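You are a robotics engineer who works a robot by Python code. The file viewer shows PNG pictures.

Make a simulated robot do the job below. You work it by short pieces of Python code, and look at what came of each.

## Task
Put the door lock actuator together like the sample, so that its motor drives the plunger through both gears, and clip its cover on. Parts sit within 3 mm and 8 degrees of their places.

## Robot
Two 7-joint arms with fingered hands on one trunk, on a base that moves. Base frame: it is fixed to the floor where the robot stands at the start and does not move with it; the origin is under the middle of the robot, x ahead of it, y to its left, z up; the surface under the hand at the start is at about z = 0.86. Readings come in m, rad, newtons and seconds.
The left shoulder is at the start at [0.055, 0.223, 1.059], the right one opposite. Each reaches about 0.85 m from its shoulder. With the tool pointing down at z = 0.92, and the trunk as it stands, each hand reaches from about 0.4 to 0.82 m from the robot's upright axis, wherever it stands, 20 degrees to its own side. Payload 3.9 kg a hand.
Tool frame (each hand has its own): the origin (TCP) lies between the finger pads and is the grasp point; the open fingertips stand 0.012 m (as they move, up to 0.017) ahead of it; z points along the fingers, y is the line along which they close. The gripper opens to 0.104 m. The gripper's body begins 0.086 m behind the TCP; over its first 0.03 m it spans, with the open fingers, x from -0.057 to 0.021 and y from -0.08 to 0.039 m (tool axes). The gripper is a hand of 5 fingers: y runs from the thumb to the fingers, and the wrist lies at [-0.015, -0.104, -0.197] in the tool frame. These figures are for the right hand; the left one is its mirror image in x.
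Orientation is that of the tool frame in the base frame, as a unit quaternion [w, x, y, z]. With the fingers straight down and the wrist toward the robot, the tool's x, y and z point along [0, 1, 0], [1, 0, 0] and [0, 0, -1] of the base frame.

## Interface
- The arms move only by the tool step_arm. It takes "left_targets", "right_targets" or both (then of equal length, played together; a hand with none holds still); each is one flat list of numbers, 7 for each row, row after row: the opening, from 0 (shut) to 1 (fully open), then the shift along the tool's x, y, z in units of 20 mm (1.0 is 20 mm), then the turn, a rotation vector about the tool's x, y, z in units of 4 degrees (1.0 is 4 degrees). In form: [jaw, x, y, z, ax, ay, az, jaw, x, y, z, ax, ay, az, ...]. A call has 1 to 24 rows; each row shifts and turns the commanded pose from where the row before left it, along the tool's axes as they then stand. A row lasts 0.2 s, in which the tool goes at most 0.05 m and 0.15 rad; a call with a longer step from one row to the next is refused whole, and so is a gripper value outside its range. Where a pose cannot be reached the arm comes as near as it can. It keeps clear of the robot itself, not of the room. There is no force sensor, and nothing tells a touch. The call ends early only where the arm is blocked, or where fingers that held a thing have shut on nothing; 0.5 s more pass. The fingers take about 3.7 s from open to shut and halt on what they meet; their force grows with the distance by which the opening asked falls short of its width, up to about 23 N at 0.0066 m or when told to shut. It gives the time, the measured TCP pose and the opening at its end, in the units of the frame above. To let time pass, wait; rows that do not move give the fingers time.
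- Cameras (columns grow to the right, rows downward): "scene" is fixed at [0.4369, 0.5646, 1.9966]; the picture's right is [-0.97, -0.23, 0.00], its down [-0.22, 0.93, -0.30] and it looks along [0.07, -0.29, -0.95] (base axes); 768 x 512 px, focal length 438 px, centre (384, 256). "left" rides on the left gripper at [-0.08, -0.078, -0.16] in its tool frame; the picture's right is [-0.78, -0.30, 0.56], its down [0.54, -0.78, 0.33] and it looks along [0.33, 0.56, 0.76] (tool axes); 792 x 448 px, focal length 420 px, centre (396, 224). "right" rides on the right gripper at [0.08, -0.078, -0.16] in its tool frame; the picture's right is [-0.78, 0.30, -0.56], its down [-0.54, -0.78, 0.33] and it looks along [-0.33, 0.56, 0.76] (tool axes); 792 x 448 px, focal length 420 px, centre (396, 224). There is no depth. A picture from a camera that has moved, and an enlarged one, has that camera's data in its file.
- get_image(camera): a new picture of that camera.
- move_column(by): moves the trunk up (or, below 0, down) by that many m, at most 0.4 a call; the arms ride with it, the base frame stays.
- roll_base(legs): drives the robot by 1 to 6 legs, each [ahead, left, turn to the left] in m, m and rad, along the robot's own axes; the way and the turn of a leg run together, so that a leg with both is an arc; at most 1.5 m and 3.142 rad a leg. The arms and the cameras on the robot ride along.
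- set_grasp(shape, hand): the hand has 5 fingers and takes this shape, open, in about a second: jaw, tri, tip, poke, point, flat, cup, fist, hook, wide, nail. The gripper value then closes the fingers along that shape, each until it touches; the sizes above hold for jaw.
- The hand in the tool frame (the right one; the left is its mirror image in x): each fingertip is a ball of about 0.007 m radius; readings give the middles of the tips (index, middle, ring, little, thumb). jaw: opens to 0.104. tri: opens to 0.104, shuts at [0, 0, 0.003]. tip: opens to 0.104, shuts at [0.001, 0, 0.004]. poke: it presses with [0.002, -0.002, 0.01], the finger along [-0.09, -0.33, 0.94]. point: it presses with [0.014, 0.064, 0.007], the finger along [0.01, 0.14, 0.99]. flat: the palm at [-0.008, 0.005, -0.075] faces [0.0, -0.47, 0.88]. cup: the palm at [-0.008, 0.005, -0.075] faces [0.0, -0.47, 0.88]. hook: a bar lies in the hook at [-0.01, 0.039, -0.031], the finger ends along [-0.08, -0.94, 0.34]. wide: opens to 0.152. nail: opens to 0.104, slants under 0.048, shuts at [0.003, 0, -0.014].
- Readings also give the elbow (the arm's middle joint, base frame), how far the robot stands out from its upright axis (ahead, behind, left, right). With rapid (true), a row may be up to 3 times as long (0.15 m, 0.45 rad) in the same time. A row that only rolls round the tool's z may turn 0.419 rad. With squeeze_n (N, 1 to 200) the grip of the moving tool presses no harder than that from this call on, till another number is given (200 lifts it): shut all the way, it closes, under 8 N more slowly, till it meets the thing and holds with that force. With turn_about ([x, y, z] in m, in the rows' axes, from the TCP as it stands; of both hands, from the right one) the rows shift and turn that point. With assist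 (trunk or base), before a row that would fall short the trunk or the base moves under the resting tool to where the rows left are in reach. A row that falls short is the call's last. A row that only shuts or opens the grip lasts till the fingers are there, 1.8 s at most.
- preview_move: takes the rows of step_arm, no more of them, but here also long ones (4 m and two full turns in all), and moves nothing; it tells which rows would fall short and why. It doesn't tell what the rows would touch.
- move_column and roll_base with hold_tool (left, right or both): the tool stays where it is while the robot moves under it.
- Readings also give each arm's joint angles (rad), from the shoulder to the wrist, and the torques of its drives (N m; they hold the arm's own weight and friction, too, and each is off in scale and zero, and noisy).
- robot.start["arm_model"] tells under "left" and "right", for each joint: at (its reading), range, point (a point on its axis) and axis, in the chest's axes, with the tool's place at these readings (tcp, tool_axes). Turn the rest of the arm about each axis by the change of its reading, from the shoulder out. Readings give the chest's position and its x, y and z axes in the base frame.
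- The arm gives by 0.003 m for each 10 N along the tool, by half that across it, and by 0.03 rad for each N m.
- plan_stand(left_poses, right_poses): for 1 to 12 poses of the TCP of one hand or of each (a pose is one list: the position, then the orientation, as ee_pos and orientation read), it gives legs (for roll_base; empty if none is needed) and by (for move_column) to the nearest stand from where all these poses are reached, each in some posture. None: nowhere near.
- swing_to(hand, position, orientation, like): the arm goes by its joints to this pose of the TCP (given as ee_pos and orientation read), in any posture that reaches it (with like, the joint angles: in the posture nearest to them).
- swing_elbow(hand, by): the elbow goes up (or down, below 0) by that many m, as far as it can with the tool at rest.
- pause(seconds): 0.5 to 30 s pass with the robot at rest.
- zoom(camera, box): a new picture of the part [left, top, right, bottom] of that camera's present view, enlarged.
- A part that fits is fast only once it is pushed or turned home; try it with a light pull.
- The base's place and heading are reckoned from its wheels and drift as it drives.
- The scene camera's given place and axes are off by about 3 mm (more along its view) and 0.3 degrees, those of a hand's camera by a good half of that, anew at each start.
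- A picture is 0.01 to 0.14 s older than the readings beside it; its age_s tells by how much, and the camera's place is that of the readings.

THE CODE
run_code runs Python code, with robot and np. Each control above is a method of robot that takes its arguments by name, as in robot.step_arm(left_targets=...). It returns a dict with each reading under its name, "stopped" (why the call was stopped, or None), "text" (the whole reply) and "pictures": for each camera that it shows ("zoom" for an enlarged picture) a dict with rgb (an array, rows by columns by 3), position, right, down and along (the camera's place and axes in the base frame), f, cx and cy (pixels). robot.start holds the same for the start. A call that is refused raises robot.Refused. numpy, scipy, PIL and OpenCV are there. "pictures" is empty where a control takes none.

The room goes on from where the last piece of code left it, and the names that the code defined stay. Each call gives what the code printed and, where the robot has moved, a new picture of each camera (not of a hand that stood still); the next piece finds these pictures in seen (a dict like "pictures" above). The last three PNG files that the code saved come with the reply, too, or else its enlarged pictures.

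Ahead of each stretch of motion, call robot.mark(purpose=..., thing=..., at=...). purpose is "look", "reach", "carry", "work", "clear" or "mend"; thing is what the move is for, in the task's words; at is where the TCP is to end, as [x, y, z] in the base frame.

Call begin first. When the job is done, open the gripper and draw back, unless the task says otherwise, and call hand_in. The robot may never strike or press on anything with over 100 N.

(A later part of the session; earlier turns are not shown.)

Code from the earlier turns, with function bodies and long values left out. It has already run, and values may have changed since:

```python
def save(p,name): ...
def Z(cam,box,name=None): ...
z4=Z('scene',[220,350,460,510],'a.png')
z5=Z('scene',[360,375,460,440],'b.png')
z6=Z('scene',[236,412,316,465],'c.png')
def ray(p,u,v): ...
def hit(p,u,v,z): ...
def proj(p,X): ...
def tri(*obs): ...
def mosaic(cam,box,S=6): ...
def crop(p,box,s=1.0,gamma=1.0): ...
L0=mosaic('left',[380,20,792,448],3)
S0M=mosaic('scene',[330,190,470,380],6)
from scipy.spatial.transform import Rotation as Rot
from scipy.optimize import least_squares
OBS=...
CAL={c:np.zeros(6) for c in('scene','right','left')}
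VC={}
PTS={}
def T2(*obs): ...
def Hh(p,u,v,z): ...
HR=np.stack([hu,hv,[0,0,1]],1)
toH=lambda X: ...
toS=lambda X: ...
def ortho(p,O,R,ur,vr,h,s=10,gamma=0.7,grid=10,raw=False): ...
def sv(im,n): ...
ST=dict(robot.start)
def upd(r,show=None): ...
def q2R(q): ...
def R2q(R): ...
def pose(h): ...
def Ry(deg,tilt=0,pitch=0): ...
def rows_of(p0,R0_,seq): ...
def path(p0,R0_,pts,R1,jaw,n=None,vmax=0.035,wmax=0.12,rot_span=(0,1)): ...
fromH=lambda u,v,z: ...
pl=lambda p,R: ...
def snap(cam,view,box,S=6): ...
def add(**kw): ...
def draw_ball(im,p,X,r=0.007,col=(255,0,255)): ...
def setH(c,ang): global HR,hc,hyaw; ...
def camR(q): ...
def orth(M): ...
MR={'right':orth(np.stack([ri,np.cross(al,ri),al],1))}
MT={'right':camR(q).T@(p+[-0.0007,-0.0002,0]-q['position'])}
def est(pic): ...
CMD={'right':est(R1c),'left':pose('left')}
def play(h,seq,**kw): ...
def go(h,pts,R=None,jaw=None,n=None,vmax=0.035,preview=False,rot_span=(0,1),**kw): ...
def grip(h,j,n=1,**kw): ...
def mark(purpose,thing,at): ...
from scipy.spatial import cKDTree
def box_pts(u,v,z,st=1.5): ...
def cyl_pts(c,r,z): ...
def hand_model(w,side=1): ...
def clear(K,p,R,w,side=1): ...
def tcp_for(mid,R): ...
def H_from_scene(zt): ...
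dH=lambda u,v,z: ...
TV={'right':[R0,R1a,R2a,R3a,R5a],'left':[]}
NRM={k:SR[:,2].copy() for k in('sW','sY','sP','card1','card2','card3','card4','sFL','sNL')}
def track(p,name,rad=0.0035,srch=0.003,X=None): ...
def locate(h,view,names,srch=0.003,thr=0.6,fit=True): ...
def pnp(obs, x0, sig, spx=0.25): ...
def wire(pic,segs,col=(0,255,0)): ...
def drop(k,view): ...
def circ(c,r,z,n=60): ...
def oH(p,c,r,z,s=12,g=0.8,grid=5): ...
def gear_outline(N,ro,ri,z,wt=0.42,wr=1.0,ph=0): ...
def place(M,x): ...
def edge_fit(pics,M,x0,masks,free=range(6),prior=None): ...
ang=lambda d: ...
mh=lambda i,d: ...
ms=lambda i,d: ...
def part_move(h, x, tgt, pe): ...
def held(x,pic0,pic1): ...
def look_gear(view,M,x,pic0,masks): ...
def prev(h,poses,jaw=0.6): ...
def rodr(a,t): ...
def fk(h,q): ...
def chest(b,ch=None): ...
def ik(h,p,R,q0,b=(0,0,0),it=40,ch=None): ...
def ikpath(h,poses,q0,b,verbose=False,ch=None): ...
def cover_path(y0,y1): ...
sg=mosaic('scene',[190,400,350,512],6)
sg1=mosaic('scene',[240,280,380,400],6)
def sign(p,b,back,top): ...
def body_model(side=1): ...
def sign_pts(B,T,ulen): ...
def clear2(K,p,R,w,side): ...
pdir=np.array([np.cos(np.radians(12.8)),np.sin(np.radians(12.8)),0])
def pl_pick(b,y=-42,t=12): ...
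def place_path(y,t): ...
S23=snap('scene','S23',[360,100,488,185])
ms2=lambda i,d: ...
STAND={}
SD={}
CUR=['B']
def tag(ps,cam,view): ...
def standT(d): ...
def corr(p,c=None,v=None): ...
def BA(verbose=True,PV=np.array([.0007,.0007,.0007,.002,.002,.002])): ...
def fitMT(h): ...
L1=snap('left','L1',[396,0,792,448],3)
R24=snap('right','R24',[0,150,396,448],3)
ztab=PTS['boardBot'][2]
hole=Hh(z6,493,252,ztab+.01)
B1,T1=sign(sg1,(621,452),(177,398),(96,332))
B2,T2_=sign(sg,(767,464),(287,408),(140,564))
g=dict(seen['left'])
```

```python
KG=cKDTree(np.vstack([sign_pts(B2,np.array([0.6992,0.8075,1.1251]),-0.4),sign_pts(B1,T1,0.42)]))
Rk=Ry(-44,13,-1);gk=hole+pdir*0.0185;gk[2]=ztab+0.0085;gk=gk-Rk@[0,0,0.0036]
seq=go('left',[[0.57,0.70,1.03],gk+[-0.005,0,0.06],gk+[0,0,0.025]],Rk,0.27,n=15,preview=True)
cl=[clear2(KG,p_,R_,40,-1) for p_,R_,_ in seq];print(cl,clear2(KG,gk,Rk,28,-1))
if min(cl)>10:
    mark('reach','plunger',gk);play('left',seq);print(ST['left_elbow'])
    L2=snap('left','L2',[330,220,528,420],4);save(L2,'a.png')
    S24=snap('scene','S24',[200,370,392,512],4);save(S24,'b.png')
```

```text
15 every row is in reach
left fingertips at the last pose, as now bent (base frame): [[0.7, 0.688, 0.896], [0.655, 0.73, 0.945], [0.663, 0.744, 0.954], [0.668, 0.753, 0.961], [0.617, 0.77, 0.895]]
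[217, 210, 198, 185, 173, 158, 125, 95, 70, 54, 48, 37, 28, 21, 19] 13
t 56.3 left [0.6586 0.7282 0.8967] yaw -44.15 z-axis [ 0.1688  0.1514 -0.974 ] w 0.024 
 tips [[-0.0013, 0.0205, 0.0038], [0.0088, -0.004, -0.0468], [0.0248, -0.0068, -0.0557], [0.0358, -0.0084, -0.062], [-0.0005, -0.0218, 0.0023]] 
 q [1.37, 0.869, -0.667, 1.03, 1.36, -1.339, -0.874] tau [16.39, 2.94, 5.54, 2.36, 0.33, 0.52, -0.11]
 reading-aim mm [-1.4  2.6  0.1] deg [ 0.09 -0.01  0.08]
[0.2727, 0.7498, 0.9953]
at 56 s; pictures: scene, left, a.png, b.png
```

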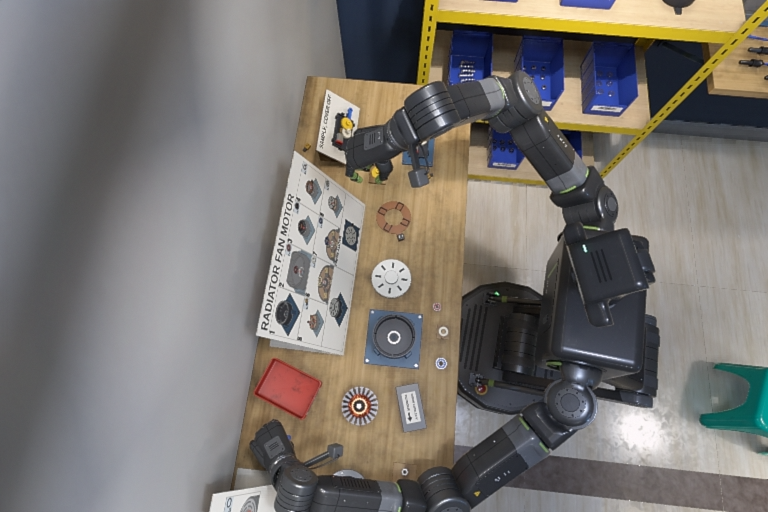

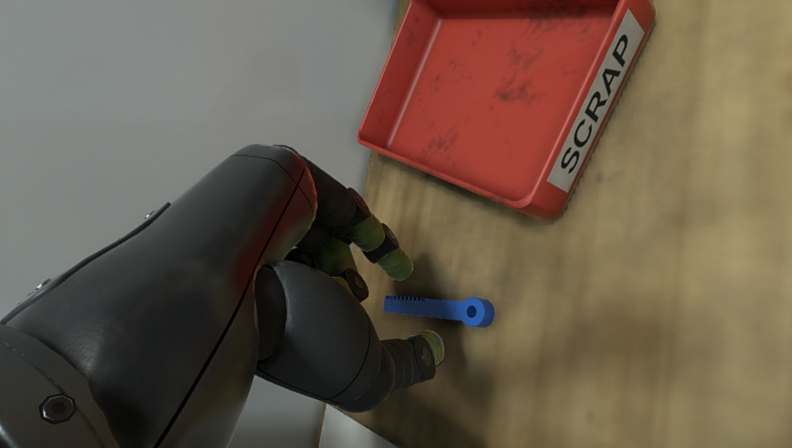

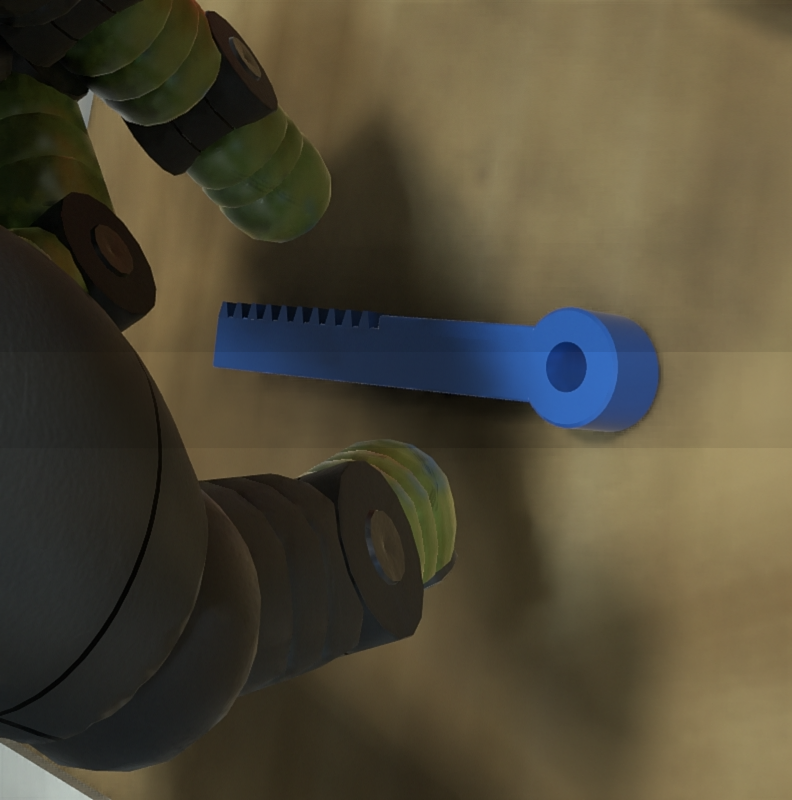

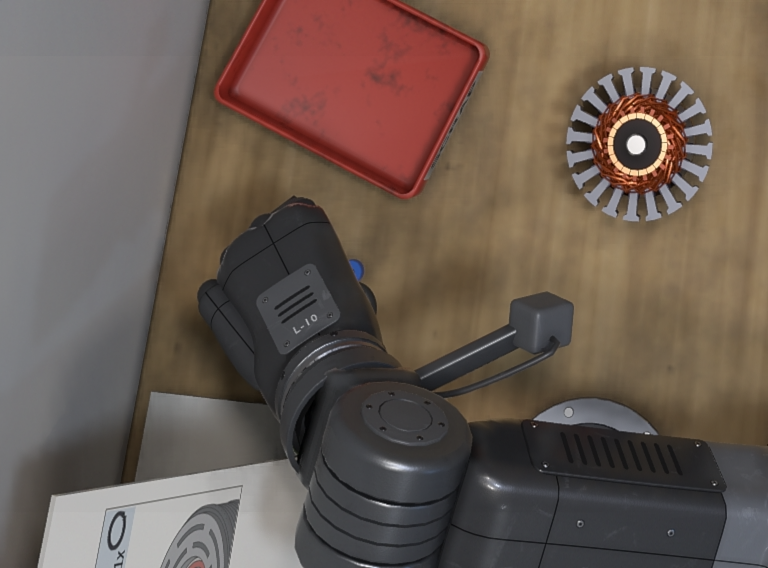

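```python
L2w=snap('left','L2',[300,0,696,448],2);save(crop(L2w,[0,0,792,896],1.4,0.7),'a.png')
pe,Re=est(L2);im=crop(L2,[150,80,700,620],1.8,0.6)
for i in(0,4): draw_ball(im['rgb'],im,pe+Re@np.array(ST['left_fingertips'][i]))
save(im,'b.png')
for k,a,b in[('hole',(566,367),(493,252)),('r1',(214,366),(242,271)),('r2',(222,302),(246,230))]:print(k,T2((L2,*a),(z6,*b)))
print(pe,CMD['left'][0])
```

```text
hole (array([0.6418, 0.7211, 0.8737]), [0.0004, 0.0004])
r1 (array([0.702 , 0.7395, 0.8722]), [0.0006, 0.0006])
r2 (array([0.7039, 0.7304, 0.8721]), [0.0004, 0.0004])
[0.6602 0.7231 0.8987] [0.66   0.7256 0.8966]
at 56 s; pictures: a.png, b.png
```

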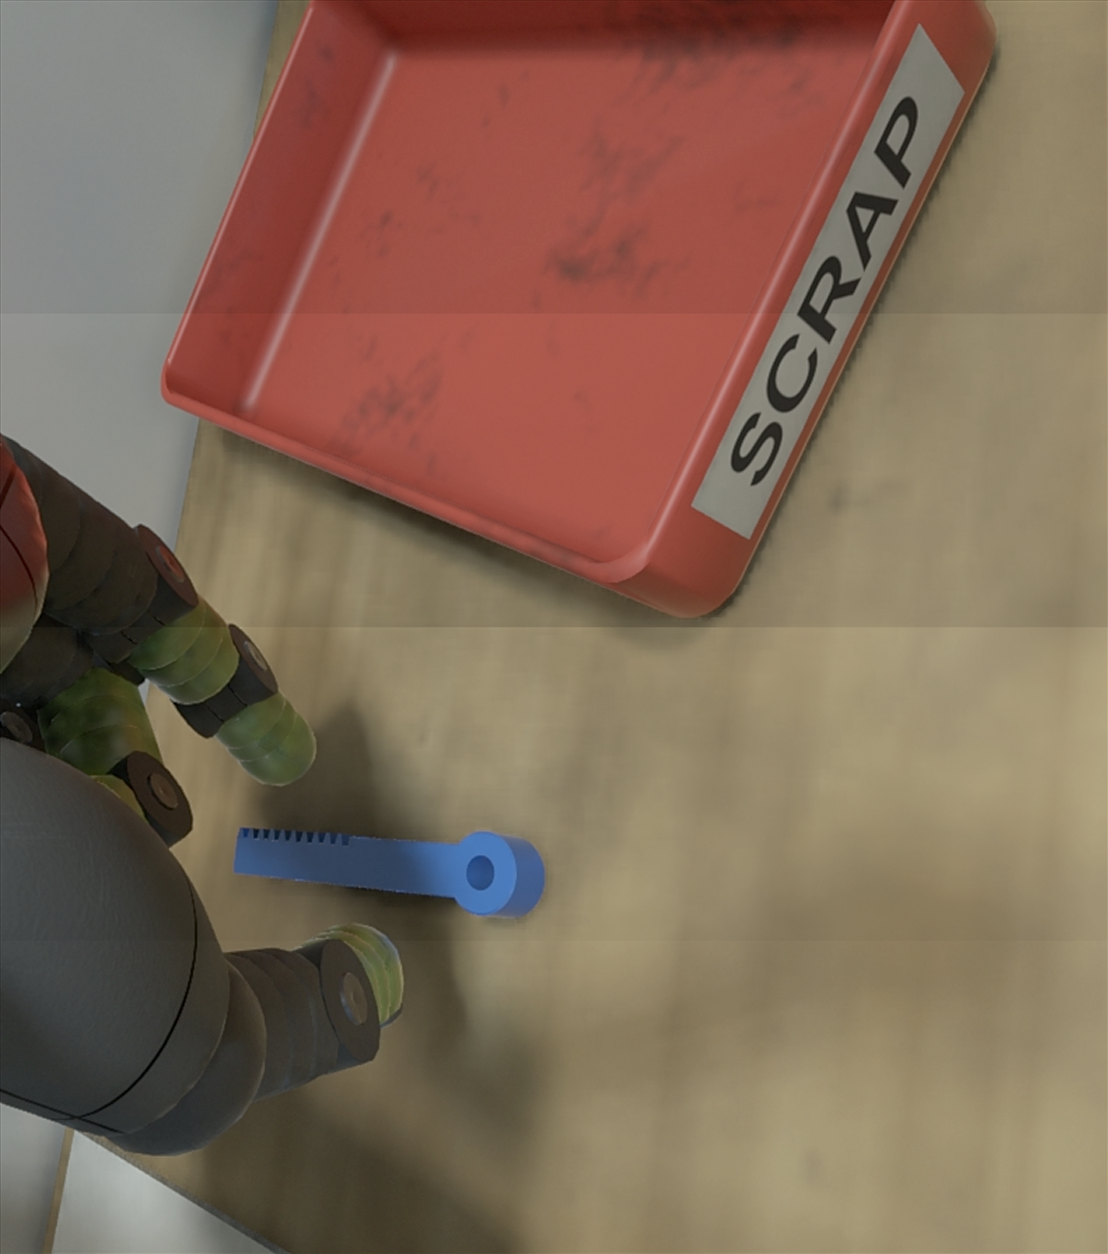

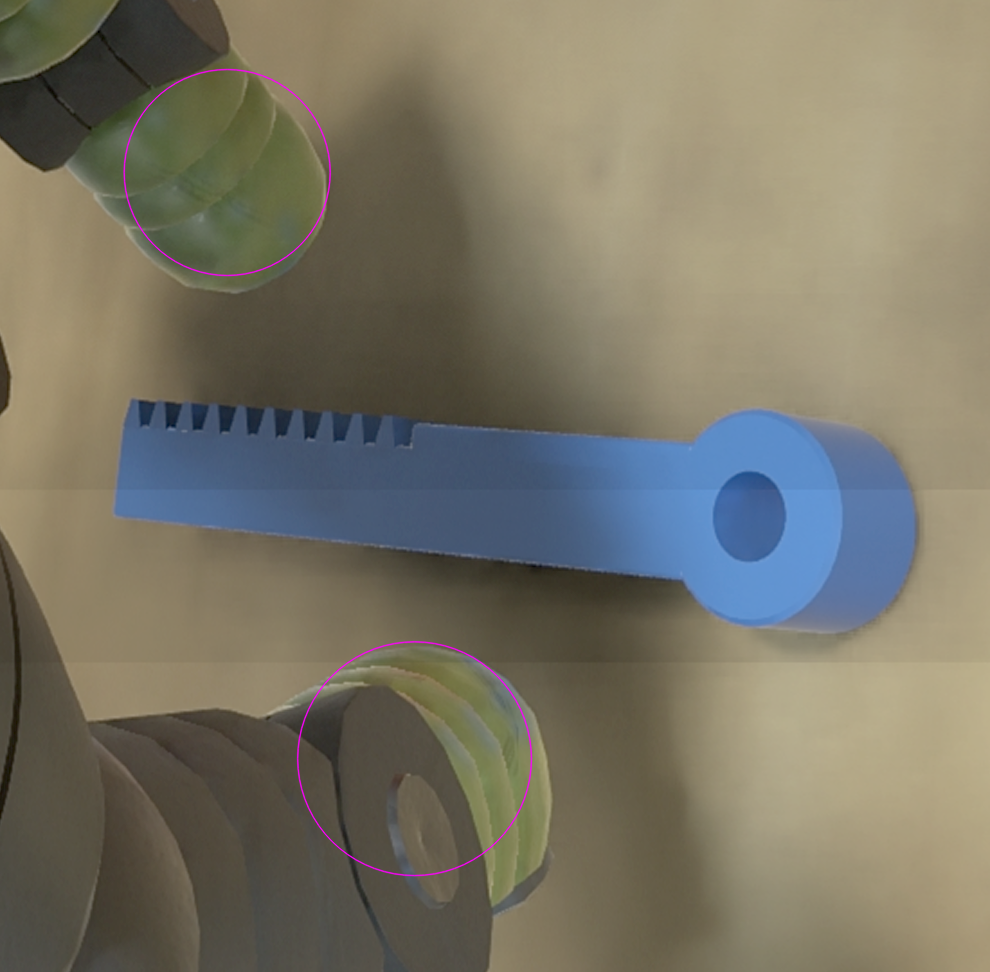

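```python
cw=crop(L2w,[0,0,792,896],1.4,1)
OBS.update({'ph':[(L2,566,367),(z6,493,252)],'pr1':[(L2,214,366),(z6,242,271)],'pr2':[(L2,222,302),(z6,246,230)],'tr1':[(cw,920,24),(L1,128,497)],'tr2':[(cw,965,92),(L1,152,519)],'back2':[(cw,74,1130),(sg,287,408)]})
BA();TV['left'].append(L2);fitMT('left')
for k in('ph','pr1','pr2','back1','back2','tr1','tr2'):print(k,PTS[k])
pe,Re=est(L2);print(pe,CMD['left'][0]);zt_=np.mean([PTS[k][2] for k in('ph','pr1','pr2')])
hole=Hh(L2,566,367,zt_);PR=np.stack([pdir,np.cross([0,0,1],pdir),[0,0,1]],1)
toP=lambda X:(np.array(X)-hole)@PR*1e3
for i in(0,4):print(toP(pe+Re@np.array(ST['left_fingertips'][i])))
print('ring edge top',toP(Hh(L2,618,369,zt_)),[toP(Hh(L2,660,371,zt_-d*1e-3)) for d in(9,10,11)])
sv(ortho(L2,hole,PR,(-12,68),(-12,12),0,14,0.6,5),'a.png')
for k,q in[('tr3',(691,505)),('tr4',(749,539))]:
    X=Hh(cw,*q,PTS['tr1' if k=='tr3' else 'tr2'][2]);PTS[k]=X;OBS[k]=[(cw,*q)]
n_=np.cross(PTS['tr3']-PTS['tr1'],PTS['tr2']-PTS['tr1']);n_/=np.linalg.norm(n_);n_*=-np.sign(n_[0])
for k in('tr1','tr2','tr3','tr4'):NRM[k]=n_
```

```text
H [ 0.499  -0.1458  0.8768] 7.18322404276384
{'scene': array([ -1.3,   0.4, -10.4,  -0.9,  -1.7,   1.4]), 'right': array([ 0. , -0.6,  0.8,  0.2,  0.2,  0.1]), 'left': array([ 0.6,  0.1,  0.5,  1.8, -2.7,  0. ])} {'B': array([-0.7, -5. ,  1.1])}
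mount [-0.0795 -0.0776 -0.1605]
ph [0.6429 0.7216 0.869 ]
pr1 [0.7029 0.7399 0.869 ]
pr2 [0.7048 0.7308 0.869 ]
back1 [0.7522 0.5229 0.8633]
back2 [0.7393 0.812  0.8637]
tr1 [0.5957 0.5918 0.8856]
tr2 [0.5957 0.5917 0.8677]
[0.6579 0.724  0.8977] [0.66   0.7256 0.8966]
[ 26.1256 -18.4817  25.0355]
[ 3.293  17.1547 25.9858]
ring edge top [-7.371  -0.3238  0.    ] [array([-7.0042, -0.7561, -9.    ]), array([ -6.3328,  -0.7812, -10.    ]), array([ -5.6613,  -0.8063, -11.    ])]
at 56 s; pictures: a.png
```

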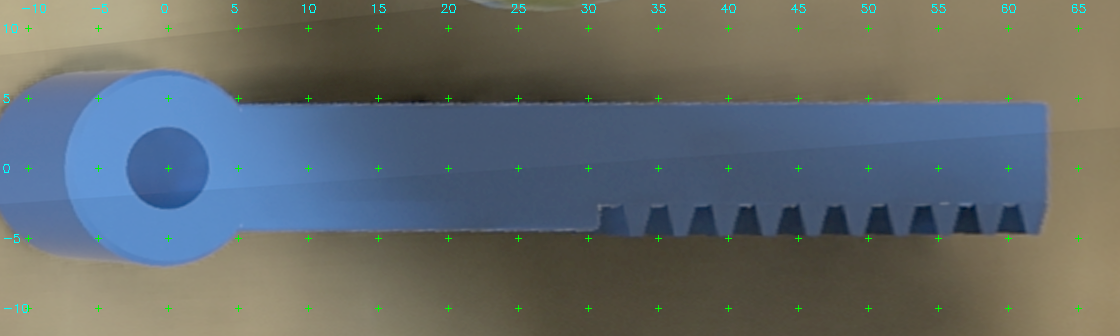

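```python
CMD['left']=(pe,Re);Rk=Ry(-44,12,0);dP=lambda *v:PR@np.array(v)*1e-3
gk=pe+dP(3.9,0.6,-26.3);mark('reach','plunger',gk);print(clear2(KG,gk,Rk,24,-1))
go('left',[gk+[0,0,0.012],gk],Rk,0.23,n=6)
LML=['ph','pr1','pr2','tr1','tr2','tr3','tr4','back2']
pe,Re=locate('left','L3',LML,srch=0.005)
hole=PTS['ph']
for i in(0,4):print(toP(pe+Re@np.array(ST['left_fingertips'][i])))
L3=snap('left','L3',[350,230,482,376],6);save(crop(L3,[0,0,792,876],1,0.6),'a.png')
```

```text
12
t 57.7 left [0.6629 0.7298 0.8727] yaw -44.13 z-axis [ 0.1518  0.1463 -0.9775] w 0.0212 
 tips [[-0.0004, 0.019, 0.0042], [0.0088, -0.004, -0.0468], [0.0248, -0.0068, -0.0557], [0.0358, -0.0084, -0.062], [-0.0007, -0.0193, 0.0027]] 
 q [1.346, 0.845, -0.668, 0.976, 1.36, -1.314, -0.909] tau [14.59, 3.31, 5.31, 2.76, 0.33, 0.63, -0.15]
 reading-aim mm [1.3 4.4 1.3] deg [-0.17 -0.41 -0.13]
[('ph', 0.96, (-1.5, 0.08)), ('pr1', 0.38, (-4.67, -4.83)), ('pr2', 0.26, (-4.0, 2.25)), ('tr3', 0.92, (-2.58, -0.58)), ('tr4', 0.88, (-2.92, -0.58)), ('back2', 0.58, (-1.25, 0.17))]
H [ 0.499  -0.1458  0.8768] 7.188116327715889
mount [-0.0795 -0.0776 -0.1606]
est [0.662  0.7251 0.8727] H [-843.6037  270.7254   -4.0713] est-aim [ 0.4 -0.3  1.3] est-reading [-0.9 -4.7  0. ] rot [-0.28 -0.47 -0.06]
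tips H [array([-829.1,  283. ,   -8.1]), array([-858.6,  258.6,   -7. ])]
[ 30.2985 -16.6441  -0.1191]
[ 8.8476 15.1048  0.9281]
at 58 s; pictures: scene, left, a.png
```

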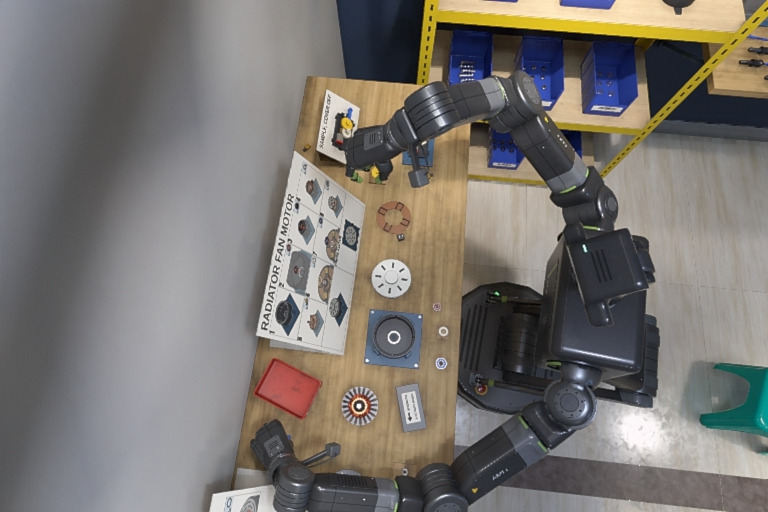

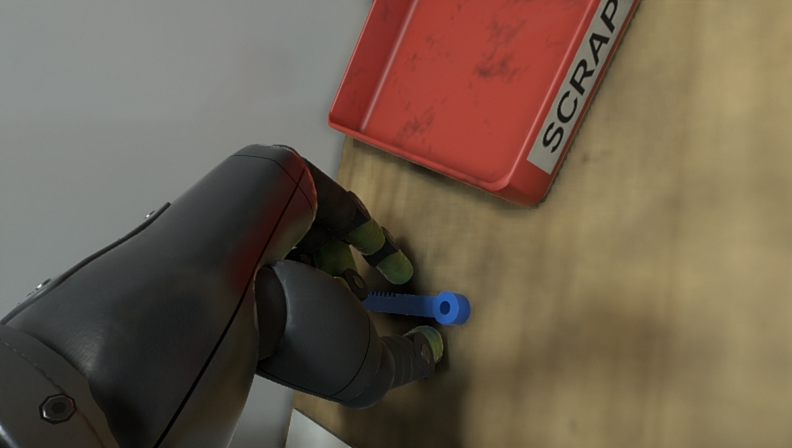

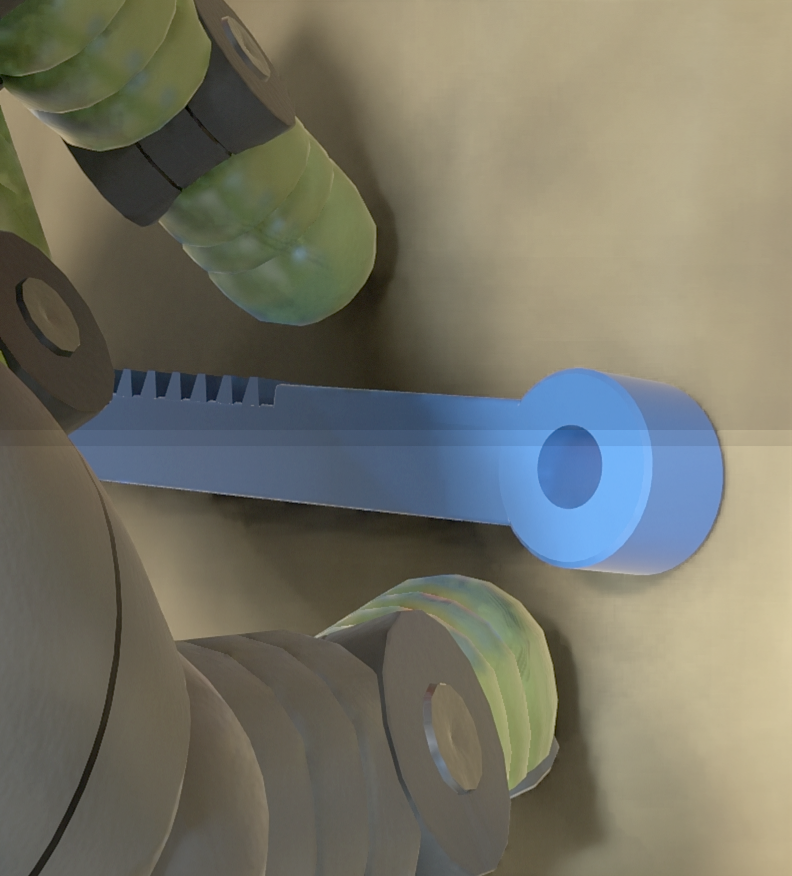

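```python
p0=CMD['left'][0]+dP(-0.5,0.3,-1.3)
play('left',[(p0,Rk,0.23)])
LML=['ph','tr3','tr4','back2']
pe,Re=locate('left','L4',LML,srch=0.005,thr=0.55)
for i in(0,4):print(toP(pe+Re@np.array(ST['left_fingertips'][i])))
save(crop(L3,[0,0,200,200],.3),'a.png')
```

```text
t 58.5 left [0.6627 0.7297 0.8722] yaw -44.12 z-axis [ 0.1463  0.1441 -0.9787] w 0.024 
 tips [[-0.0004, 0.019, 0.0042], [0.0088, -0.004, -0.0468], [0.0248, -0.0068, -0.0557], [0.0358, -0.0084, -0.062], [-0.0005, -0.0192, 0.0017]] 
 q [1.347, 0.841, -0.668, 0.967, 1.36, -1.319, -0.913] tau [13.44, 3.63, 3.8, 2.28, 0.16, 0.13, -0.11]
 reading-aim mm [1.7 4.1 2.1] deg [-0.3  -0.09 -0.12]
[('ph', 0.97, (0.92, 1.58)), ('tr3', 0.92, (0.67, 1.75)), ('tr4', 0.86, (0.75, 1.83)), ('back2', 0.62, (-4.92, 0.83))]
H [ 0.4992 -0.1456  0.8768] 7.195300900777795
  resid ph L2 [-3.6 -0.6]
mount [-0.0793 -0.0773 -0.1605]
est [0.6625 0.7242 0.8725] H [-842.5372  271.0434   -4.2883] est-aim [ 1.5 -1.4  2.4] est-reading [-0.2 -5.5  0.3] rot [-0.23 -0.32 -0.57]
tips H [array([-827.9,  283.2,   -8.3]), array([-857.5,  259.1,   -6.2])]
[ 30.471  -17.6933  -0.3901]
[ 9.344  14.1575  1.7726]
at 59 s; pictures: scene, a.png
```

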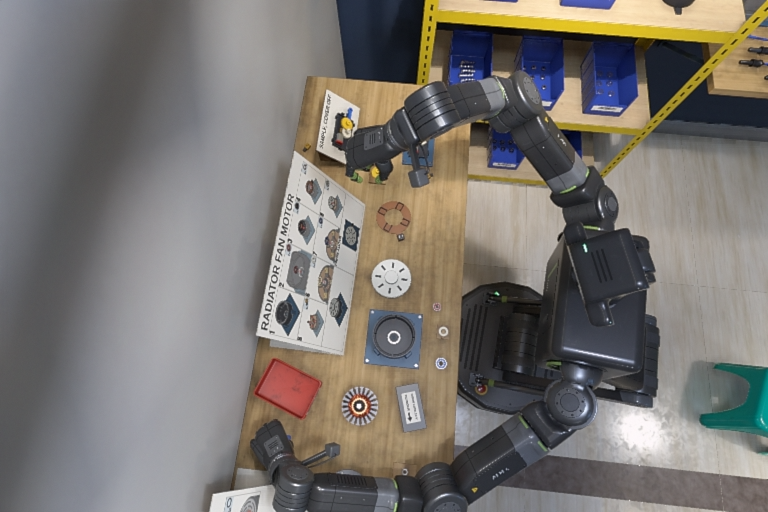

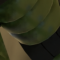

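```python
drop('back2','L4');BA(False);fitMT('left')
p0=CMD['left'][0]+dP(0,0,0.9)
play('left',[(p0,Rk,0.23),(p0,Rk,0),(p0,Rk,0)],squeeze_n=6)
L5=snap('left','L5',[350,230,482,376],6);save(crop(L5,[0,0,792,876],1,0.6),'a.png')
```

```text
H [ 0.4991 -0.1457  0.8768] 7.190011650639079
mount [-0.0792 -0.0774 -0.1605]
t 59.7 left [0.6607 0.7307 0.8712] yaw -44.18 z-axis [ 0.1424  0.1487 -0.9786] w 0.0196 
 tips [[-0.0013, 0.0099, 0.0012], [0.0091, -0.0036, -0.0532], [0.0249, -0.0066, -0.0608], [0.0354, -0.007, -0.0671], [-0.001, -0.0121, 0.001]] 
 q [1.349, 0.841, -0.672, 0.967, 1.356, -1.321, -0.913] tau [15.28, 4.21, 5.42, 2.96, 0.39, 0.54, -0.17]
 reading-aim mm [-0.3  5.1  0.2] deg [-0.02  0.15 -0.18]
at 60 s; pictures: scene, left, a.png
```

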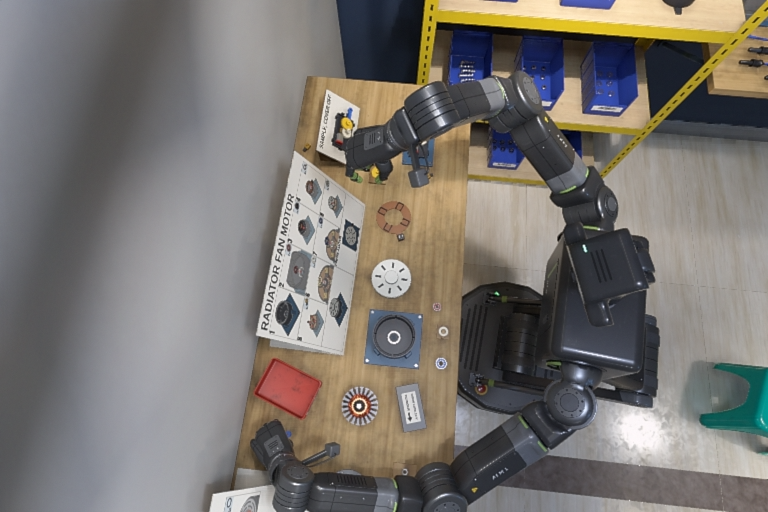

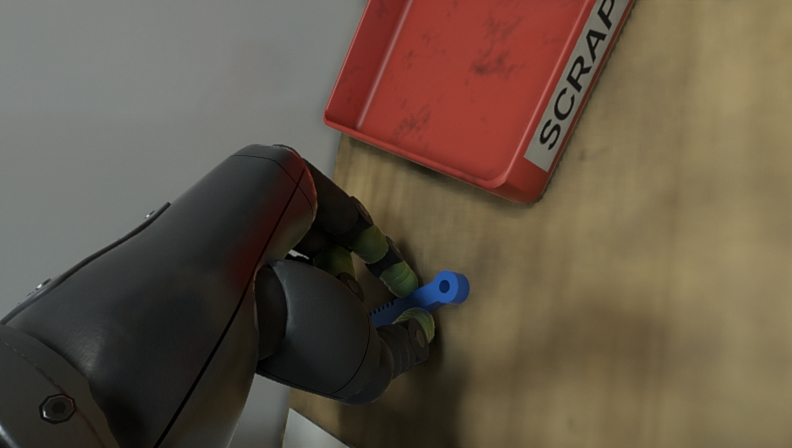

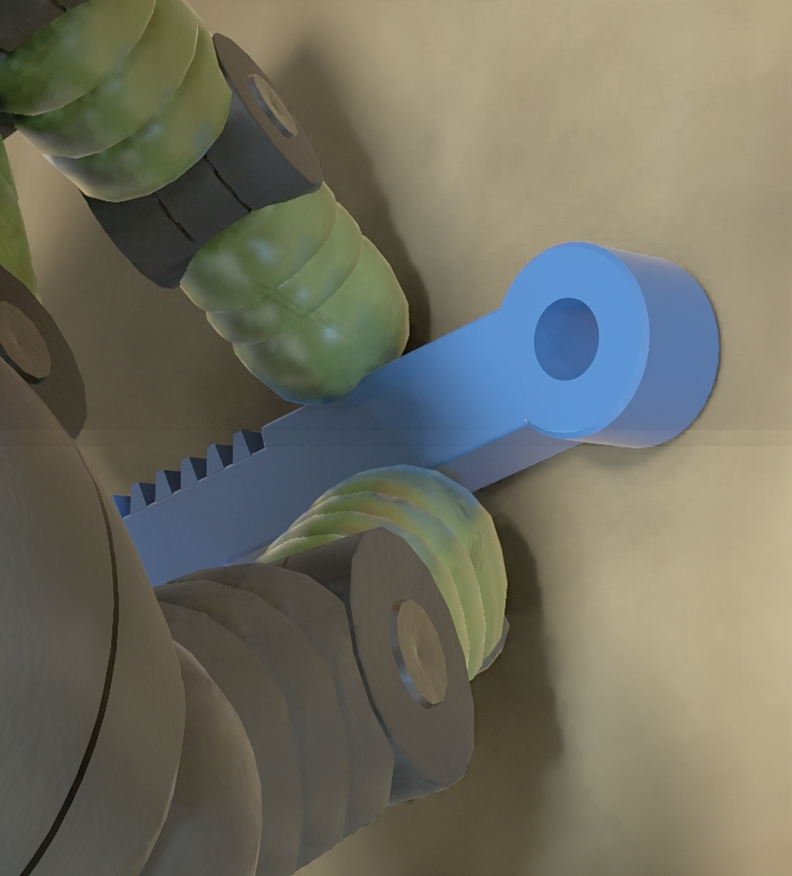

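```python
pe5,Re5=locate('left','L5',['tr3','tr4'],srch=0.005)
mark('carry','plunger',fromH(63,-11,5))
p0=CMD['left'][0]
go('left',[p0+[0,0,0.007],p0+[-0.008,-0.002,0.011]],n=5)
L6=snap('left','L6',[350,230,482,376],6);save(crop(L6,[0,0,792,876],1,0.6),'a.png')
```

```text
[('tr3', 0.93, (-3.92, -2.17)), ('tr4', 0.81, (-4.5, -2.25))]
H [ 0.499  -0.1458  0.8768] 7.191884254315241
mount [-0.0793 -0.0773 -0.1603]
est [0.6612 0.7257 0.8707] H [-844.2918  270.0803   -6.0289] est-aim [ 0.2  0.1 -0.3] est-reading [ 0.5 -5.  -0.5] rot [-0.03  0.16 -0.12]
tips H [array([-835.9,  275.5,   -7.5]), array([-853.3,  261.9,   -7.2])]
t 61.1 left [0.6546 0.7285 0.883 ] yaw -44.18 z-axis [ 0.1424  0.1487 -0.9786] w 0.0106 
 tips [[-0.0009, 0.0097, 0.0048], [0.0087, -0.0038, -0.0547], [0.0246, -0.0056, -0.061], [0.0365, -0.0073, -0.0663], [-0.0019, -0.0109, 0.0022]] 
 q [1.342, 0.867, -0.663, 1.028, 1.361, -1.342, -0.876] tau [15.96, 3.92, 5.54, 2.24, 0.44, 0.5, -0.27]
 reading-aim mm [1.6 4.9 1. ] deg [-0.02  0.15 -0.18]
at 61 s; pictures: scene, left, a.png
```

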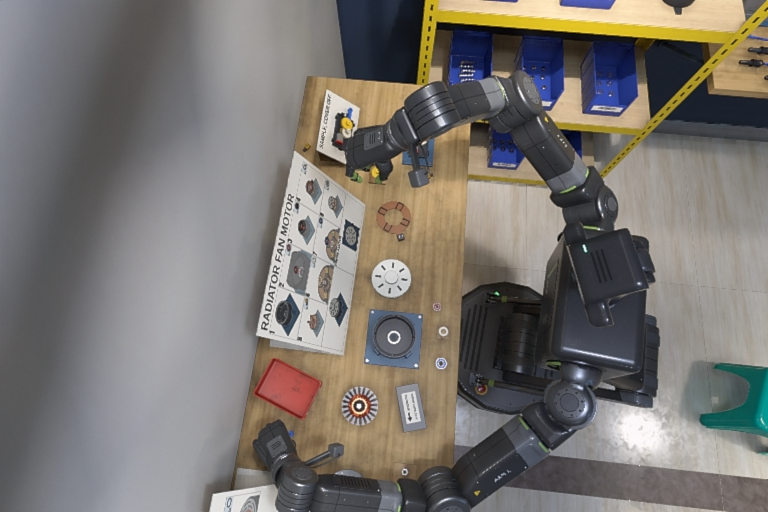

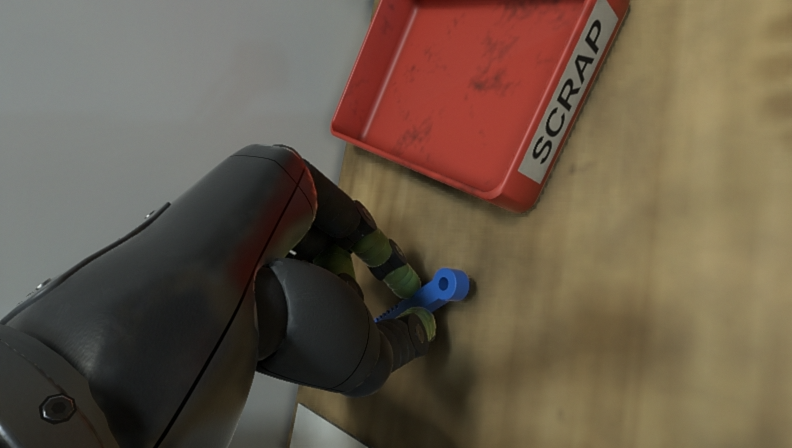

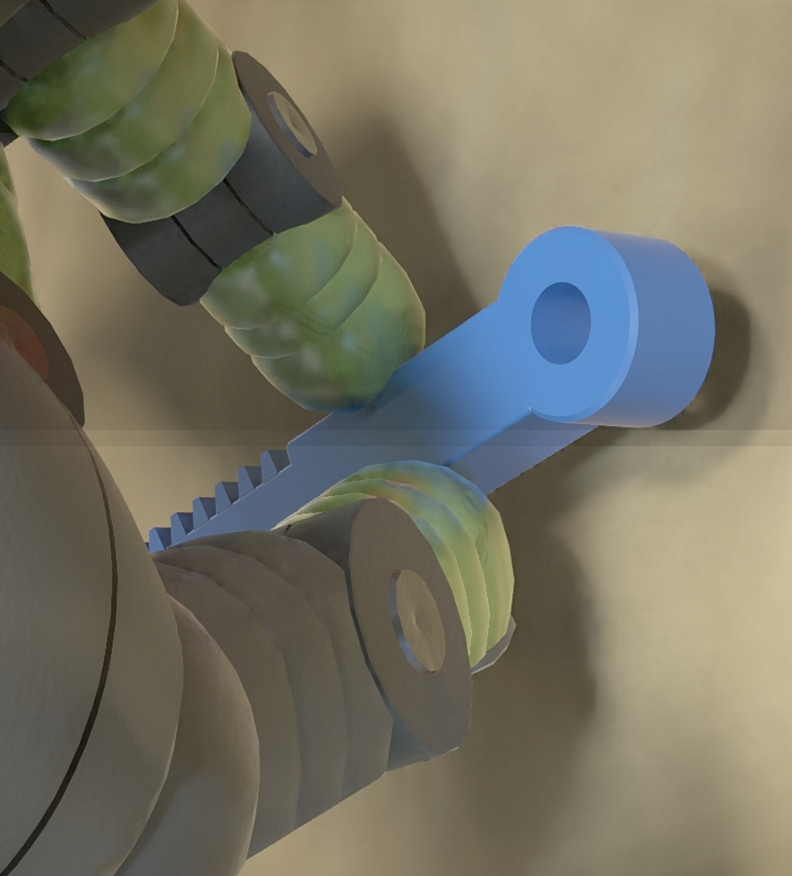

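```python
pe6,Re6=locate('left','L6',['tr3','tr4'],srch=0.005)
def arc(r,z,a0,a1): a=np.radians(np.linspace(a0,a1,50));return np.stack([r*np.cos(a),r*np.sin(a),0*a+z],1)
tp=[(-5.5,4.5,0),(-30.7,4.5,0),(-30.7,2.55,0)]
for k in range(10):
    c_=-33.4-k*np.pi;tp+=[(c_+0.95,2.55,0),(c_+.4,4.7,0),(c_-.4,4.7,0),(c_-.95,2.55,0)]
PM=[arc(2.9,0,0,360),arc(7.1,-0.1,-140,140),arc(7.1,-8.9,-90,70),np.array(tp),np.array([(-5.5,-4.55,0),(-62.6,-4.55,0),(-62.6,2.5,0)]),np.array([(-5.5,-4.55,-9),(-62.6,-4.55,-9)])]
def mp(i,d):
    return [np.ones(len(d),bool),np.ones(len(d),bool),(ang(d)<50)|(ang(d)>270),(d[:,0]>-14)|((d[:,0]<-27)&(d[:,0]>-48)),(d[:,0]>-13),(d[:,0]<-9)&(d[:,0]>-17)][i]
def init_pl(pic,hole_uv,tooth_uv,z):
    a=toH(Hh(pic,*hole_uv,z));b=toH(Hh(pic,*tooth_uv,z));d=a-b;return np.r_[a,0,0,np.degrees(np.arctan2(d[1],d[0])-np.arctan2(-4.5,30.7))]
x5=edge_fit([L5],PM,init_pl(L5,(566,339),(262,428),PTS['ph'][2]),[mp],free=[0,1,3,4,5])
x6=held(x5,L5,L6)
x6=pnp([(L6,np.array([0,0,0.]),561,322.5),(L6,np.array([-30.7,4.5,0]),287,444),(L6,np.array([-5.5,4.5,0]),497,301),(L6,np.array([-5.5,-4.55,0]),530,408),(L6,np.array([-45.6,4.7,0]),178,513)],x6,[1,1,1,10,10,10])
x6=edge_fit([L6],PM,x6,[mp])
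for x_,pic,nm in((x5,L5,'a.png'),(x6,L6,'b.png')):
    R_=HR@Rot.from_rotvec(np.radians(x_[3:])).as_matrix();pe,Re=est(pic)
    print('axis',R_[:,0],'side',R_[:,1],'rear bottom z',(fromH(*x_[:3])+R_@[-.0626,0,-.009])[2],[(R_.T@(pe+Re@np.array(t_)-fromH(*x_[:3]))*1e3).round(1) for t_ in([ST['left_fingertips'][0],ST['left_fingertips'][4]] if pic is L6 else [[-0.0013,0.0099,0.0012],[-0.001,-0.0121,0.001]])])
    im=crop(pic,[80,180,760,640],1.5,0.6);wire(im,place(PM,x_));save(im,nm)
```

```text
[('tr3', 0.93, (-1.17, 0.67)), ('tr4', 0.81, (-1.5, 0.67))]
H [ 0.499  -0.1457  0.8767] 7.193542496242557
mount [-0.0794 -0.0774 -0.1602]
est [0.6527 0.7236 0.8827] H [-843.2774  261.2985    5.933 ] est-aim [-0.4  0.   0.7] est-reading [-1.9 -4.9 -0.3] rot [-0.05  0.16 -0.18]
tips H [array([-835.8,  267.4,    1. ]), array([-850.9,  253.4,    3.4])]
fit [-834.58  251.52   -8.24    0.81    0.06  -61.67] 0.688
pose [-832.33  243.51    3.34   -3.32   -3.55  -56.88] sd [0.07 0.61 0.73 1.18 0.88 0.2 ] res [ 1.2 -1.   0.5 -1.4 -0.7 -0.9 -0.8  2.3 -0.1  1.   1.3  0.9 -0.3 -0.4
 -0.4  0.5]
fit [-832.51  245.12    1.45   -1.12   -4.08  -56.91] 0.694
axis [-0.8138 -0.5811 -0.0078] side [ 0.581  -0.8138  0.0111] rear bottom z 0.8599875573185208 [array([-21.9,  10.3,   0.5]), array([-18.2, -11.4,   1.1])]
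axis [-0.7617 -0.6442  0.0689] side [ 0.6465 -0.7627  0.0161] rear bottom z 0.8649003094508222 [array([-20.5,   9.4,   0.8]), array([-16.8, -10.9,   3.3])]
at 61 s; pictures: a.png, b.png
```

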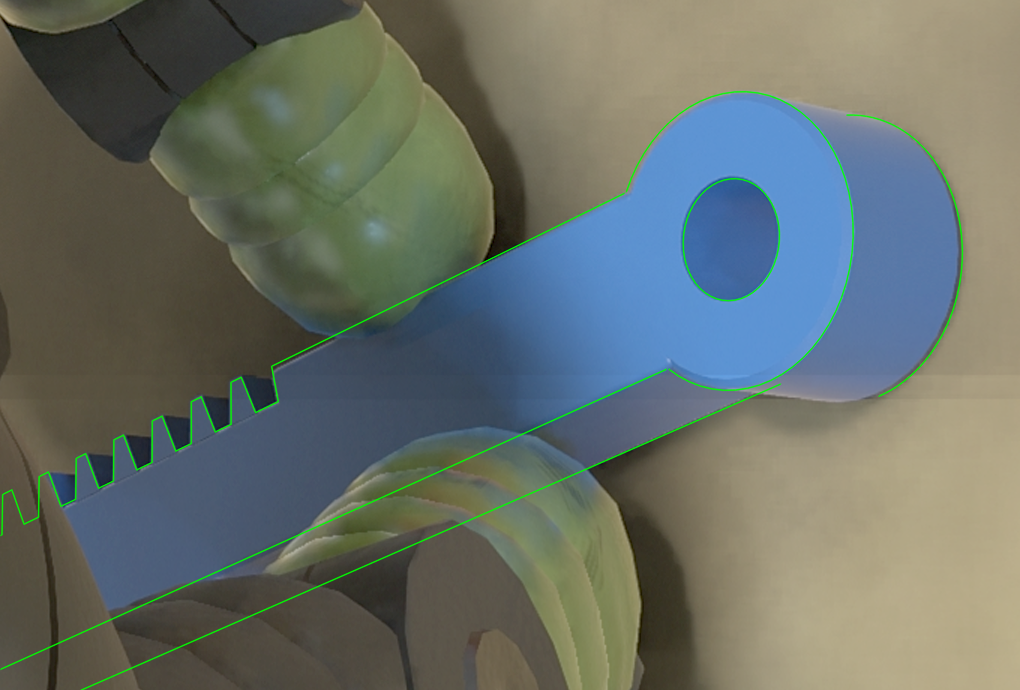

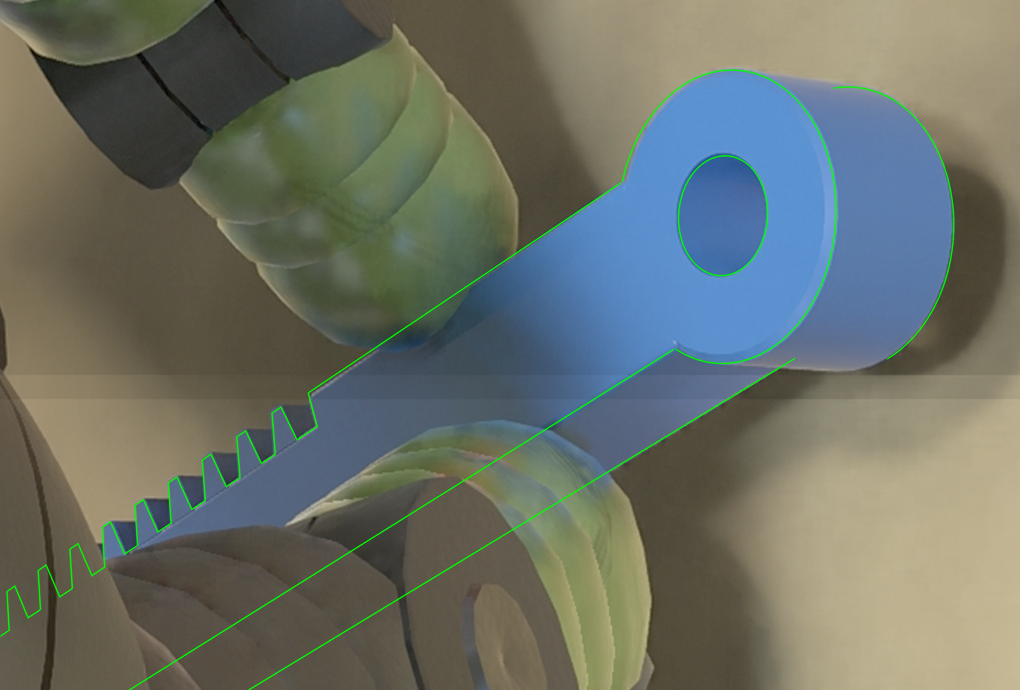

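```python
upd(robot.pause(seconds=2),'left')
L7=snap('left','L7',[350,230,482,376],6)
sv(np.hstack([crop(pp,[130,200,730,620],1,0.6)['rgb'] for pp in(L6,L7)]),'a.png')
sv(np.clip(128+4*(L7['rgb'].astype(int)-L6['rgb']),0,255).astype(np.uint8),'b.png')
```

```text
t 63.1 left [0.6547 0.7287 0.8829] yaw -44.18 z-axis [ 0.1424  0.1487 -0.9786] w 0.0105 
 tips [[-0.0009, 0.0097, 0.0048], [0.0087, -0.0038, -0.0547], [0.0246, -0.0056, -0.061], [0.0365, -0.0073, -0.0663], [-0.0019, -0.0109, 0.0022]] 
 q [1.344, 0.867, -0.663, 1.026, 1.361, -1.342, -0.876] tau [15.77, 3.9, 5.51, 2.65, 0.39, 0.58, -0.17]
at 63 s; pictures: scene, a.png, b.png
```

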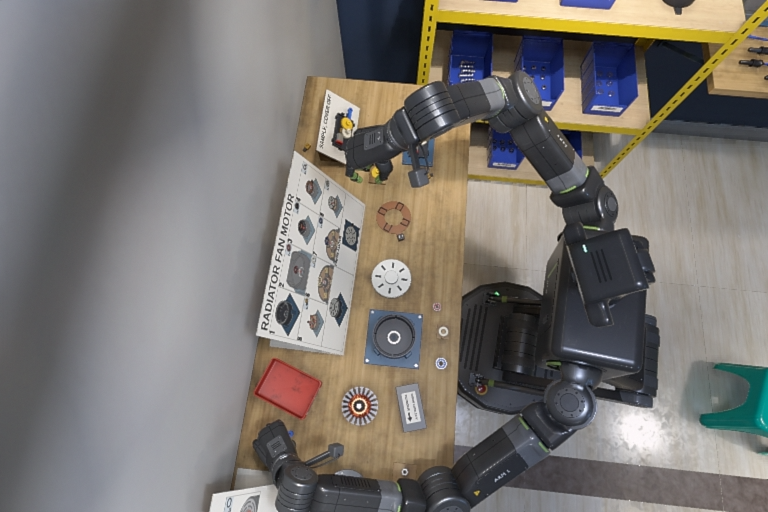

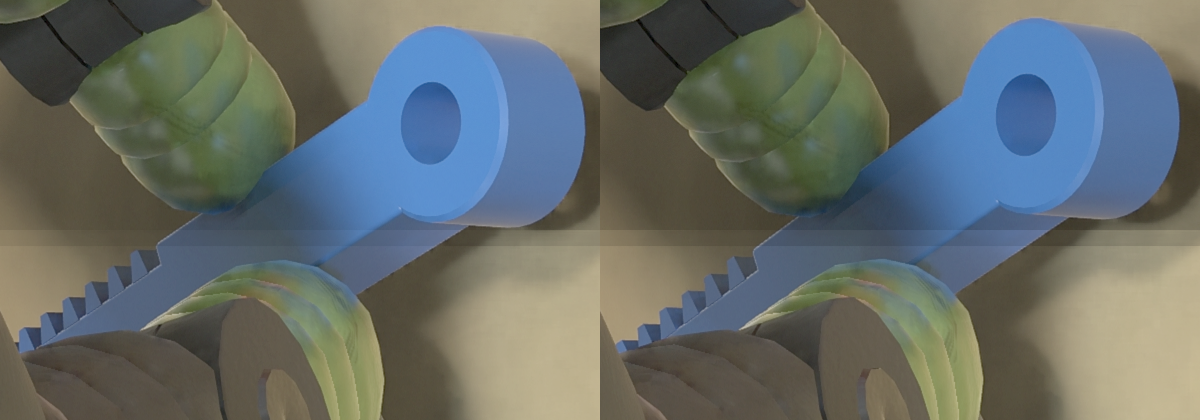

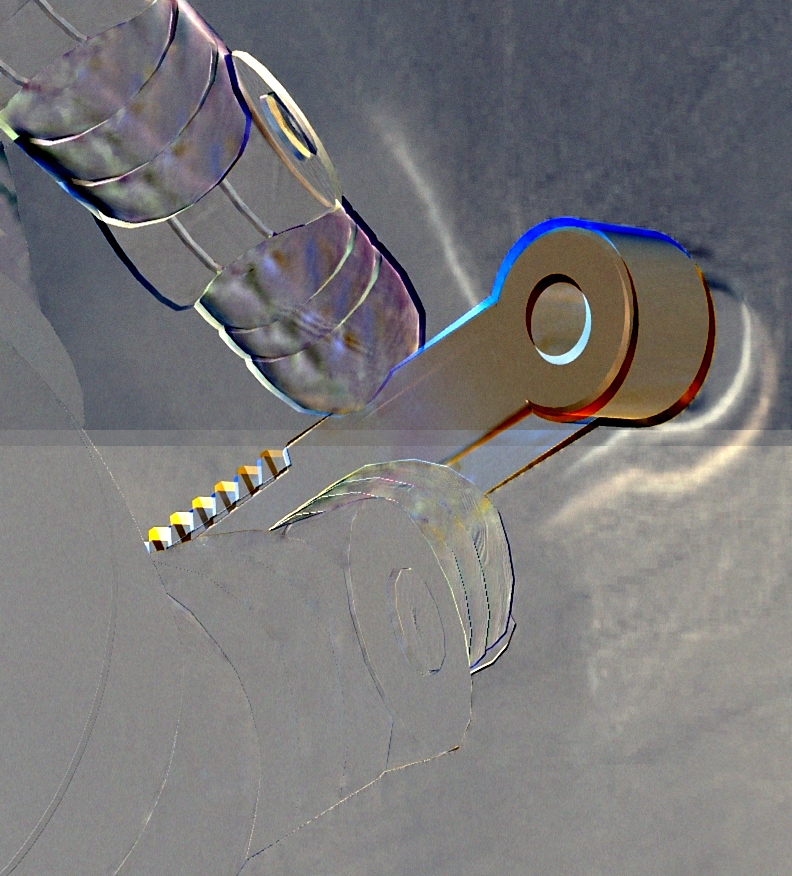

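```python
def in_hand(x_,pic,h='left'):
    R_=HR@Rot.from_rotvec(np.radians(x_[3:])).as_matrix();pe,Re=est(pic)
    print('in hand: grip point',(Re.T@(fromH(*x_[:3])+R_@[-.019,0,0]-pe)*1e3).round(2),'axis',(Re.T@R_[:,0]).round(3),'side',(Re.T@R_[:,1]).round(3))
x7=edge_fit([L7],PM,held(x6,L6,L7)+[0.4,.2,0,0,0,1.5],[mp]);in_hand(x5,L5);in_hand(x6,L6);in_hand(x7,L7)
go('left',[[0.62,0.718,0.895],[0.575,0.70,0.905]],Ry(-40,10,0),n=7)
L8=snap('left','L8',[350,230,482,376],6)
x8=edge_fit([L8],PM,held(x7,L7,L8),[mp]);in_hand(x8,L8)
sv(np.hstack([crop(pp,[130,200,730,620],1,0.6)['rgb'] for pp in(L7,L8)]),'a.png')
```

```text
fit [-832.91  245.7     0.96   -0.99   -3.64  -54.81] 0.664
in hand: grip point [-2.38 -0.71  1.66] axis [-0.964 -0.18  -0.194] side [-0.173  0.984 -0.05 ]
in hand: grip point [-1.68  0.17  5.56] axis [-0.958 -0.097 -0.271] side [-0.091  0.995 -0.037]
in hand: grip point [-1.44  0.31  5.57] axis [-0.962 -0.061 -0.265] side [-0.056  0.998 -0.028]
t 65.0 left [0.5771 0.7053 0.9057] yaw -40.63 z-axis [ 0.1131  0.1309 -0.9849] w 0.0085 
 tips [[-0.0009, 0.0076, 0.0034], [0.0087, -0.0038, -0.0547], [0.0246, -0.0056, -0.061], [0.0365, -0.0073, -0.0663], [-0.0003, -0.0092, 0.0018]] 
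 q [1.189, 1.108, -0.62, 1.484, 1.452, -1.342, -0.548] tau [12.76, 5.28, 6.94, 0.7, 0.24, 0.54, -0.21]
 reading-aim mm [2.1 5.3 0.7] deg [-0.05 -0.   -0.63]
fit [-821.56  172.91   18.49   -4.69  -13.6   -56.71] 0.28
in hand: grip point [ 2.65  4.12 15.74] axis [-0.904 -0.16  -0.397] side [-0.147  0.987 -0.063]
at 65 s; pictures: scene, left, a.png
```

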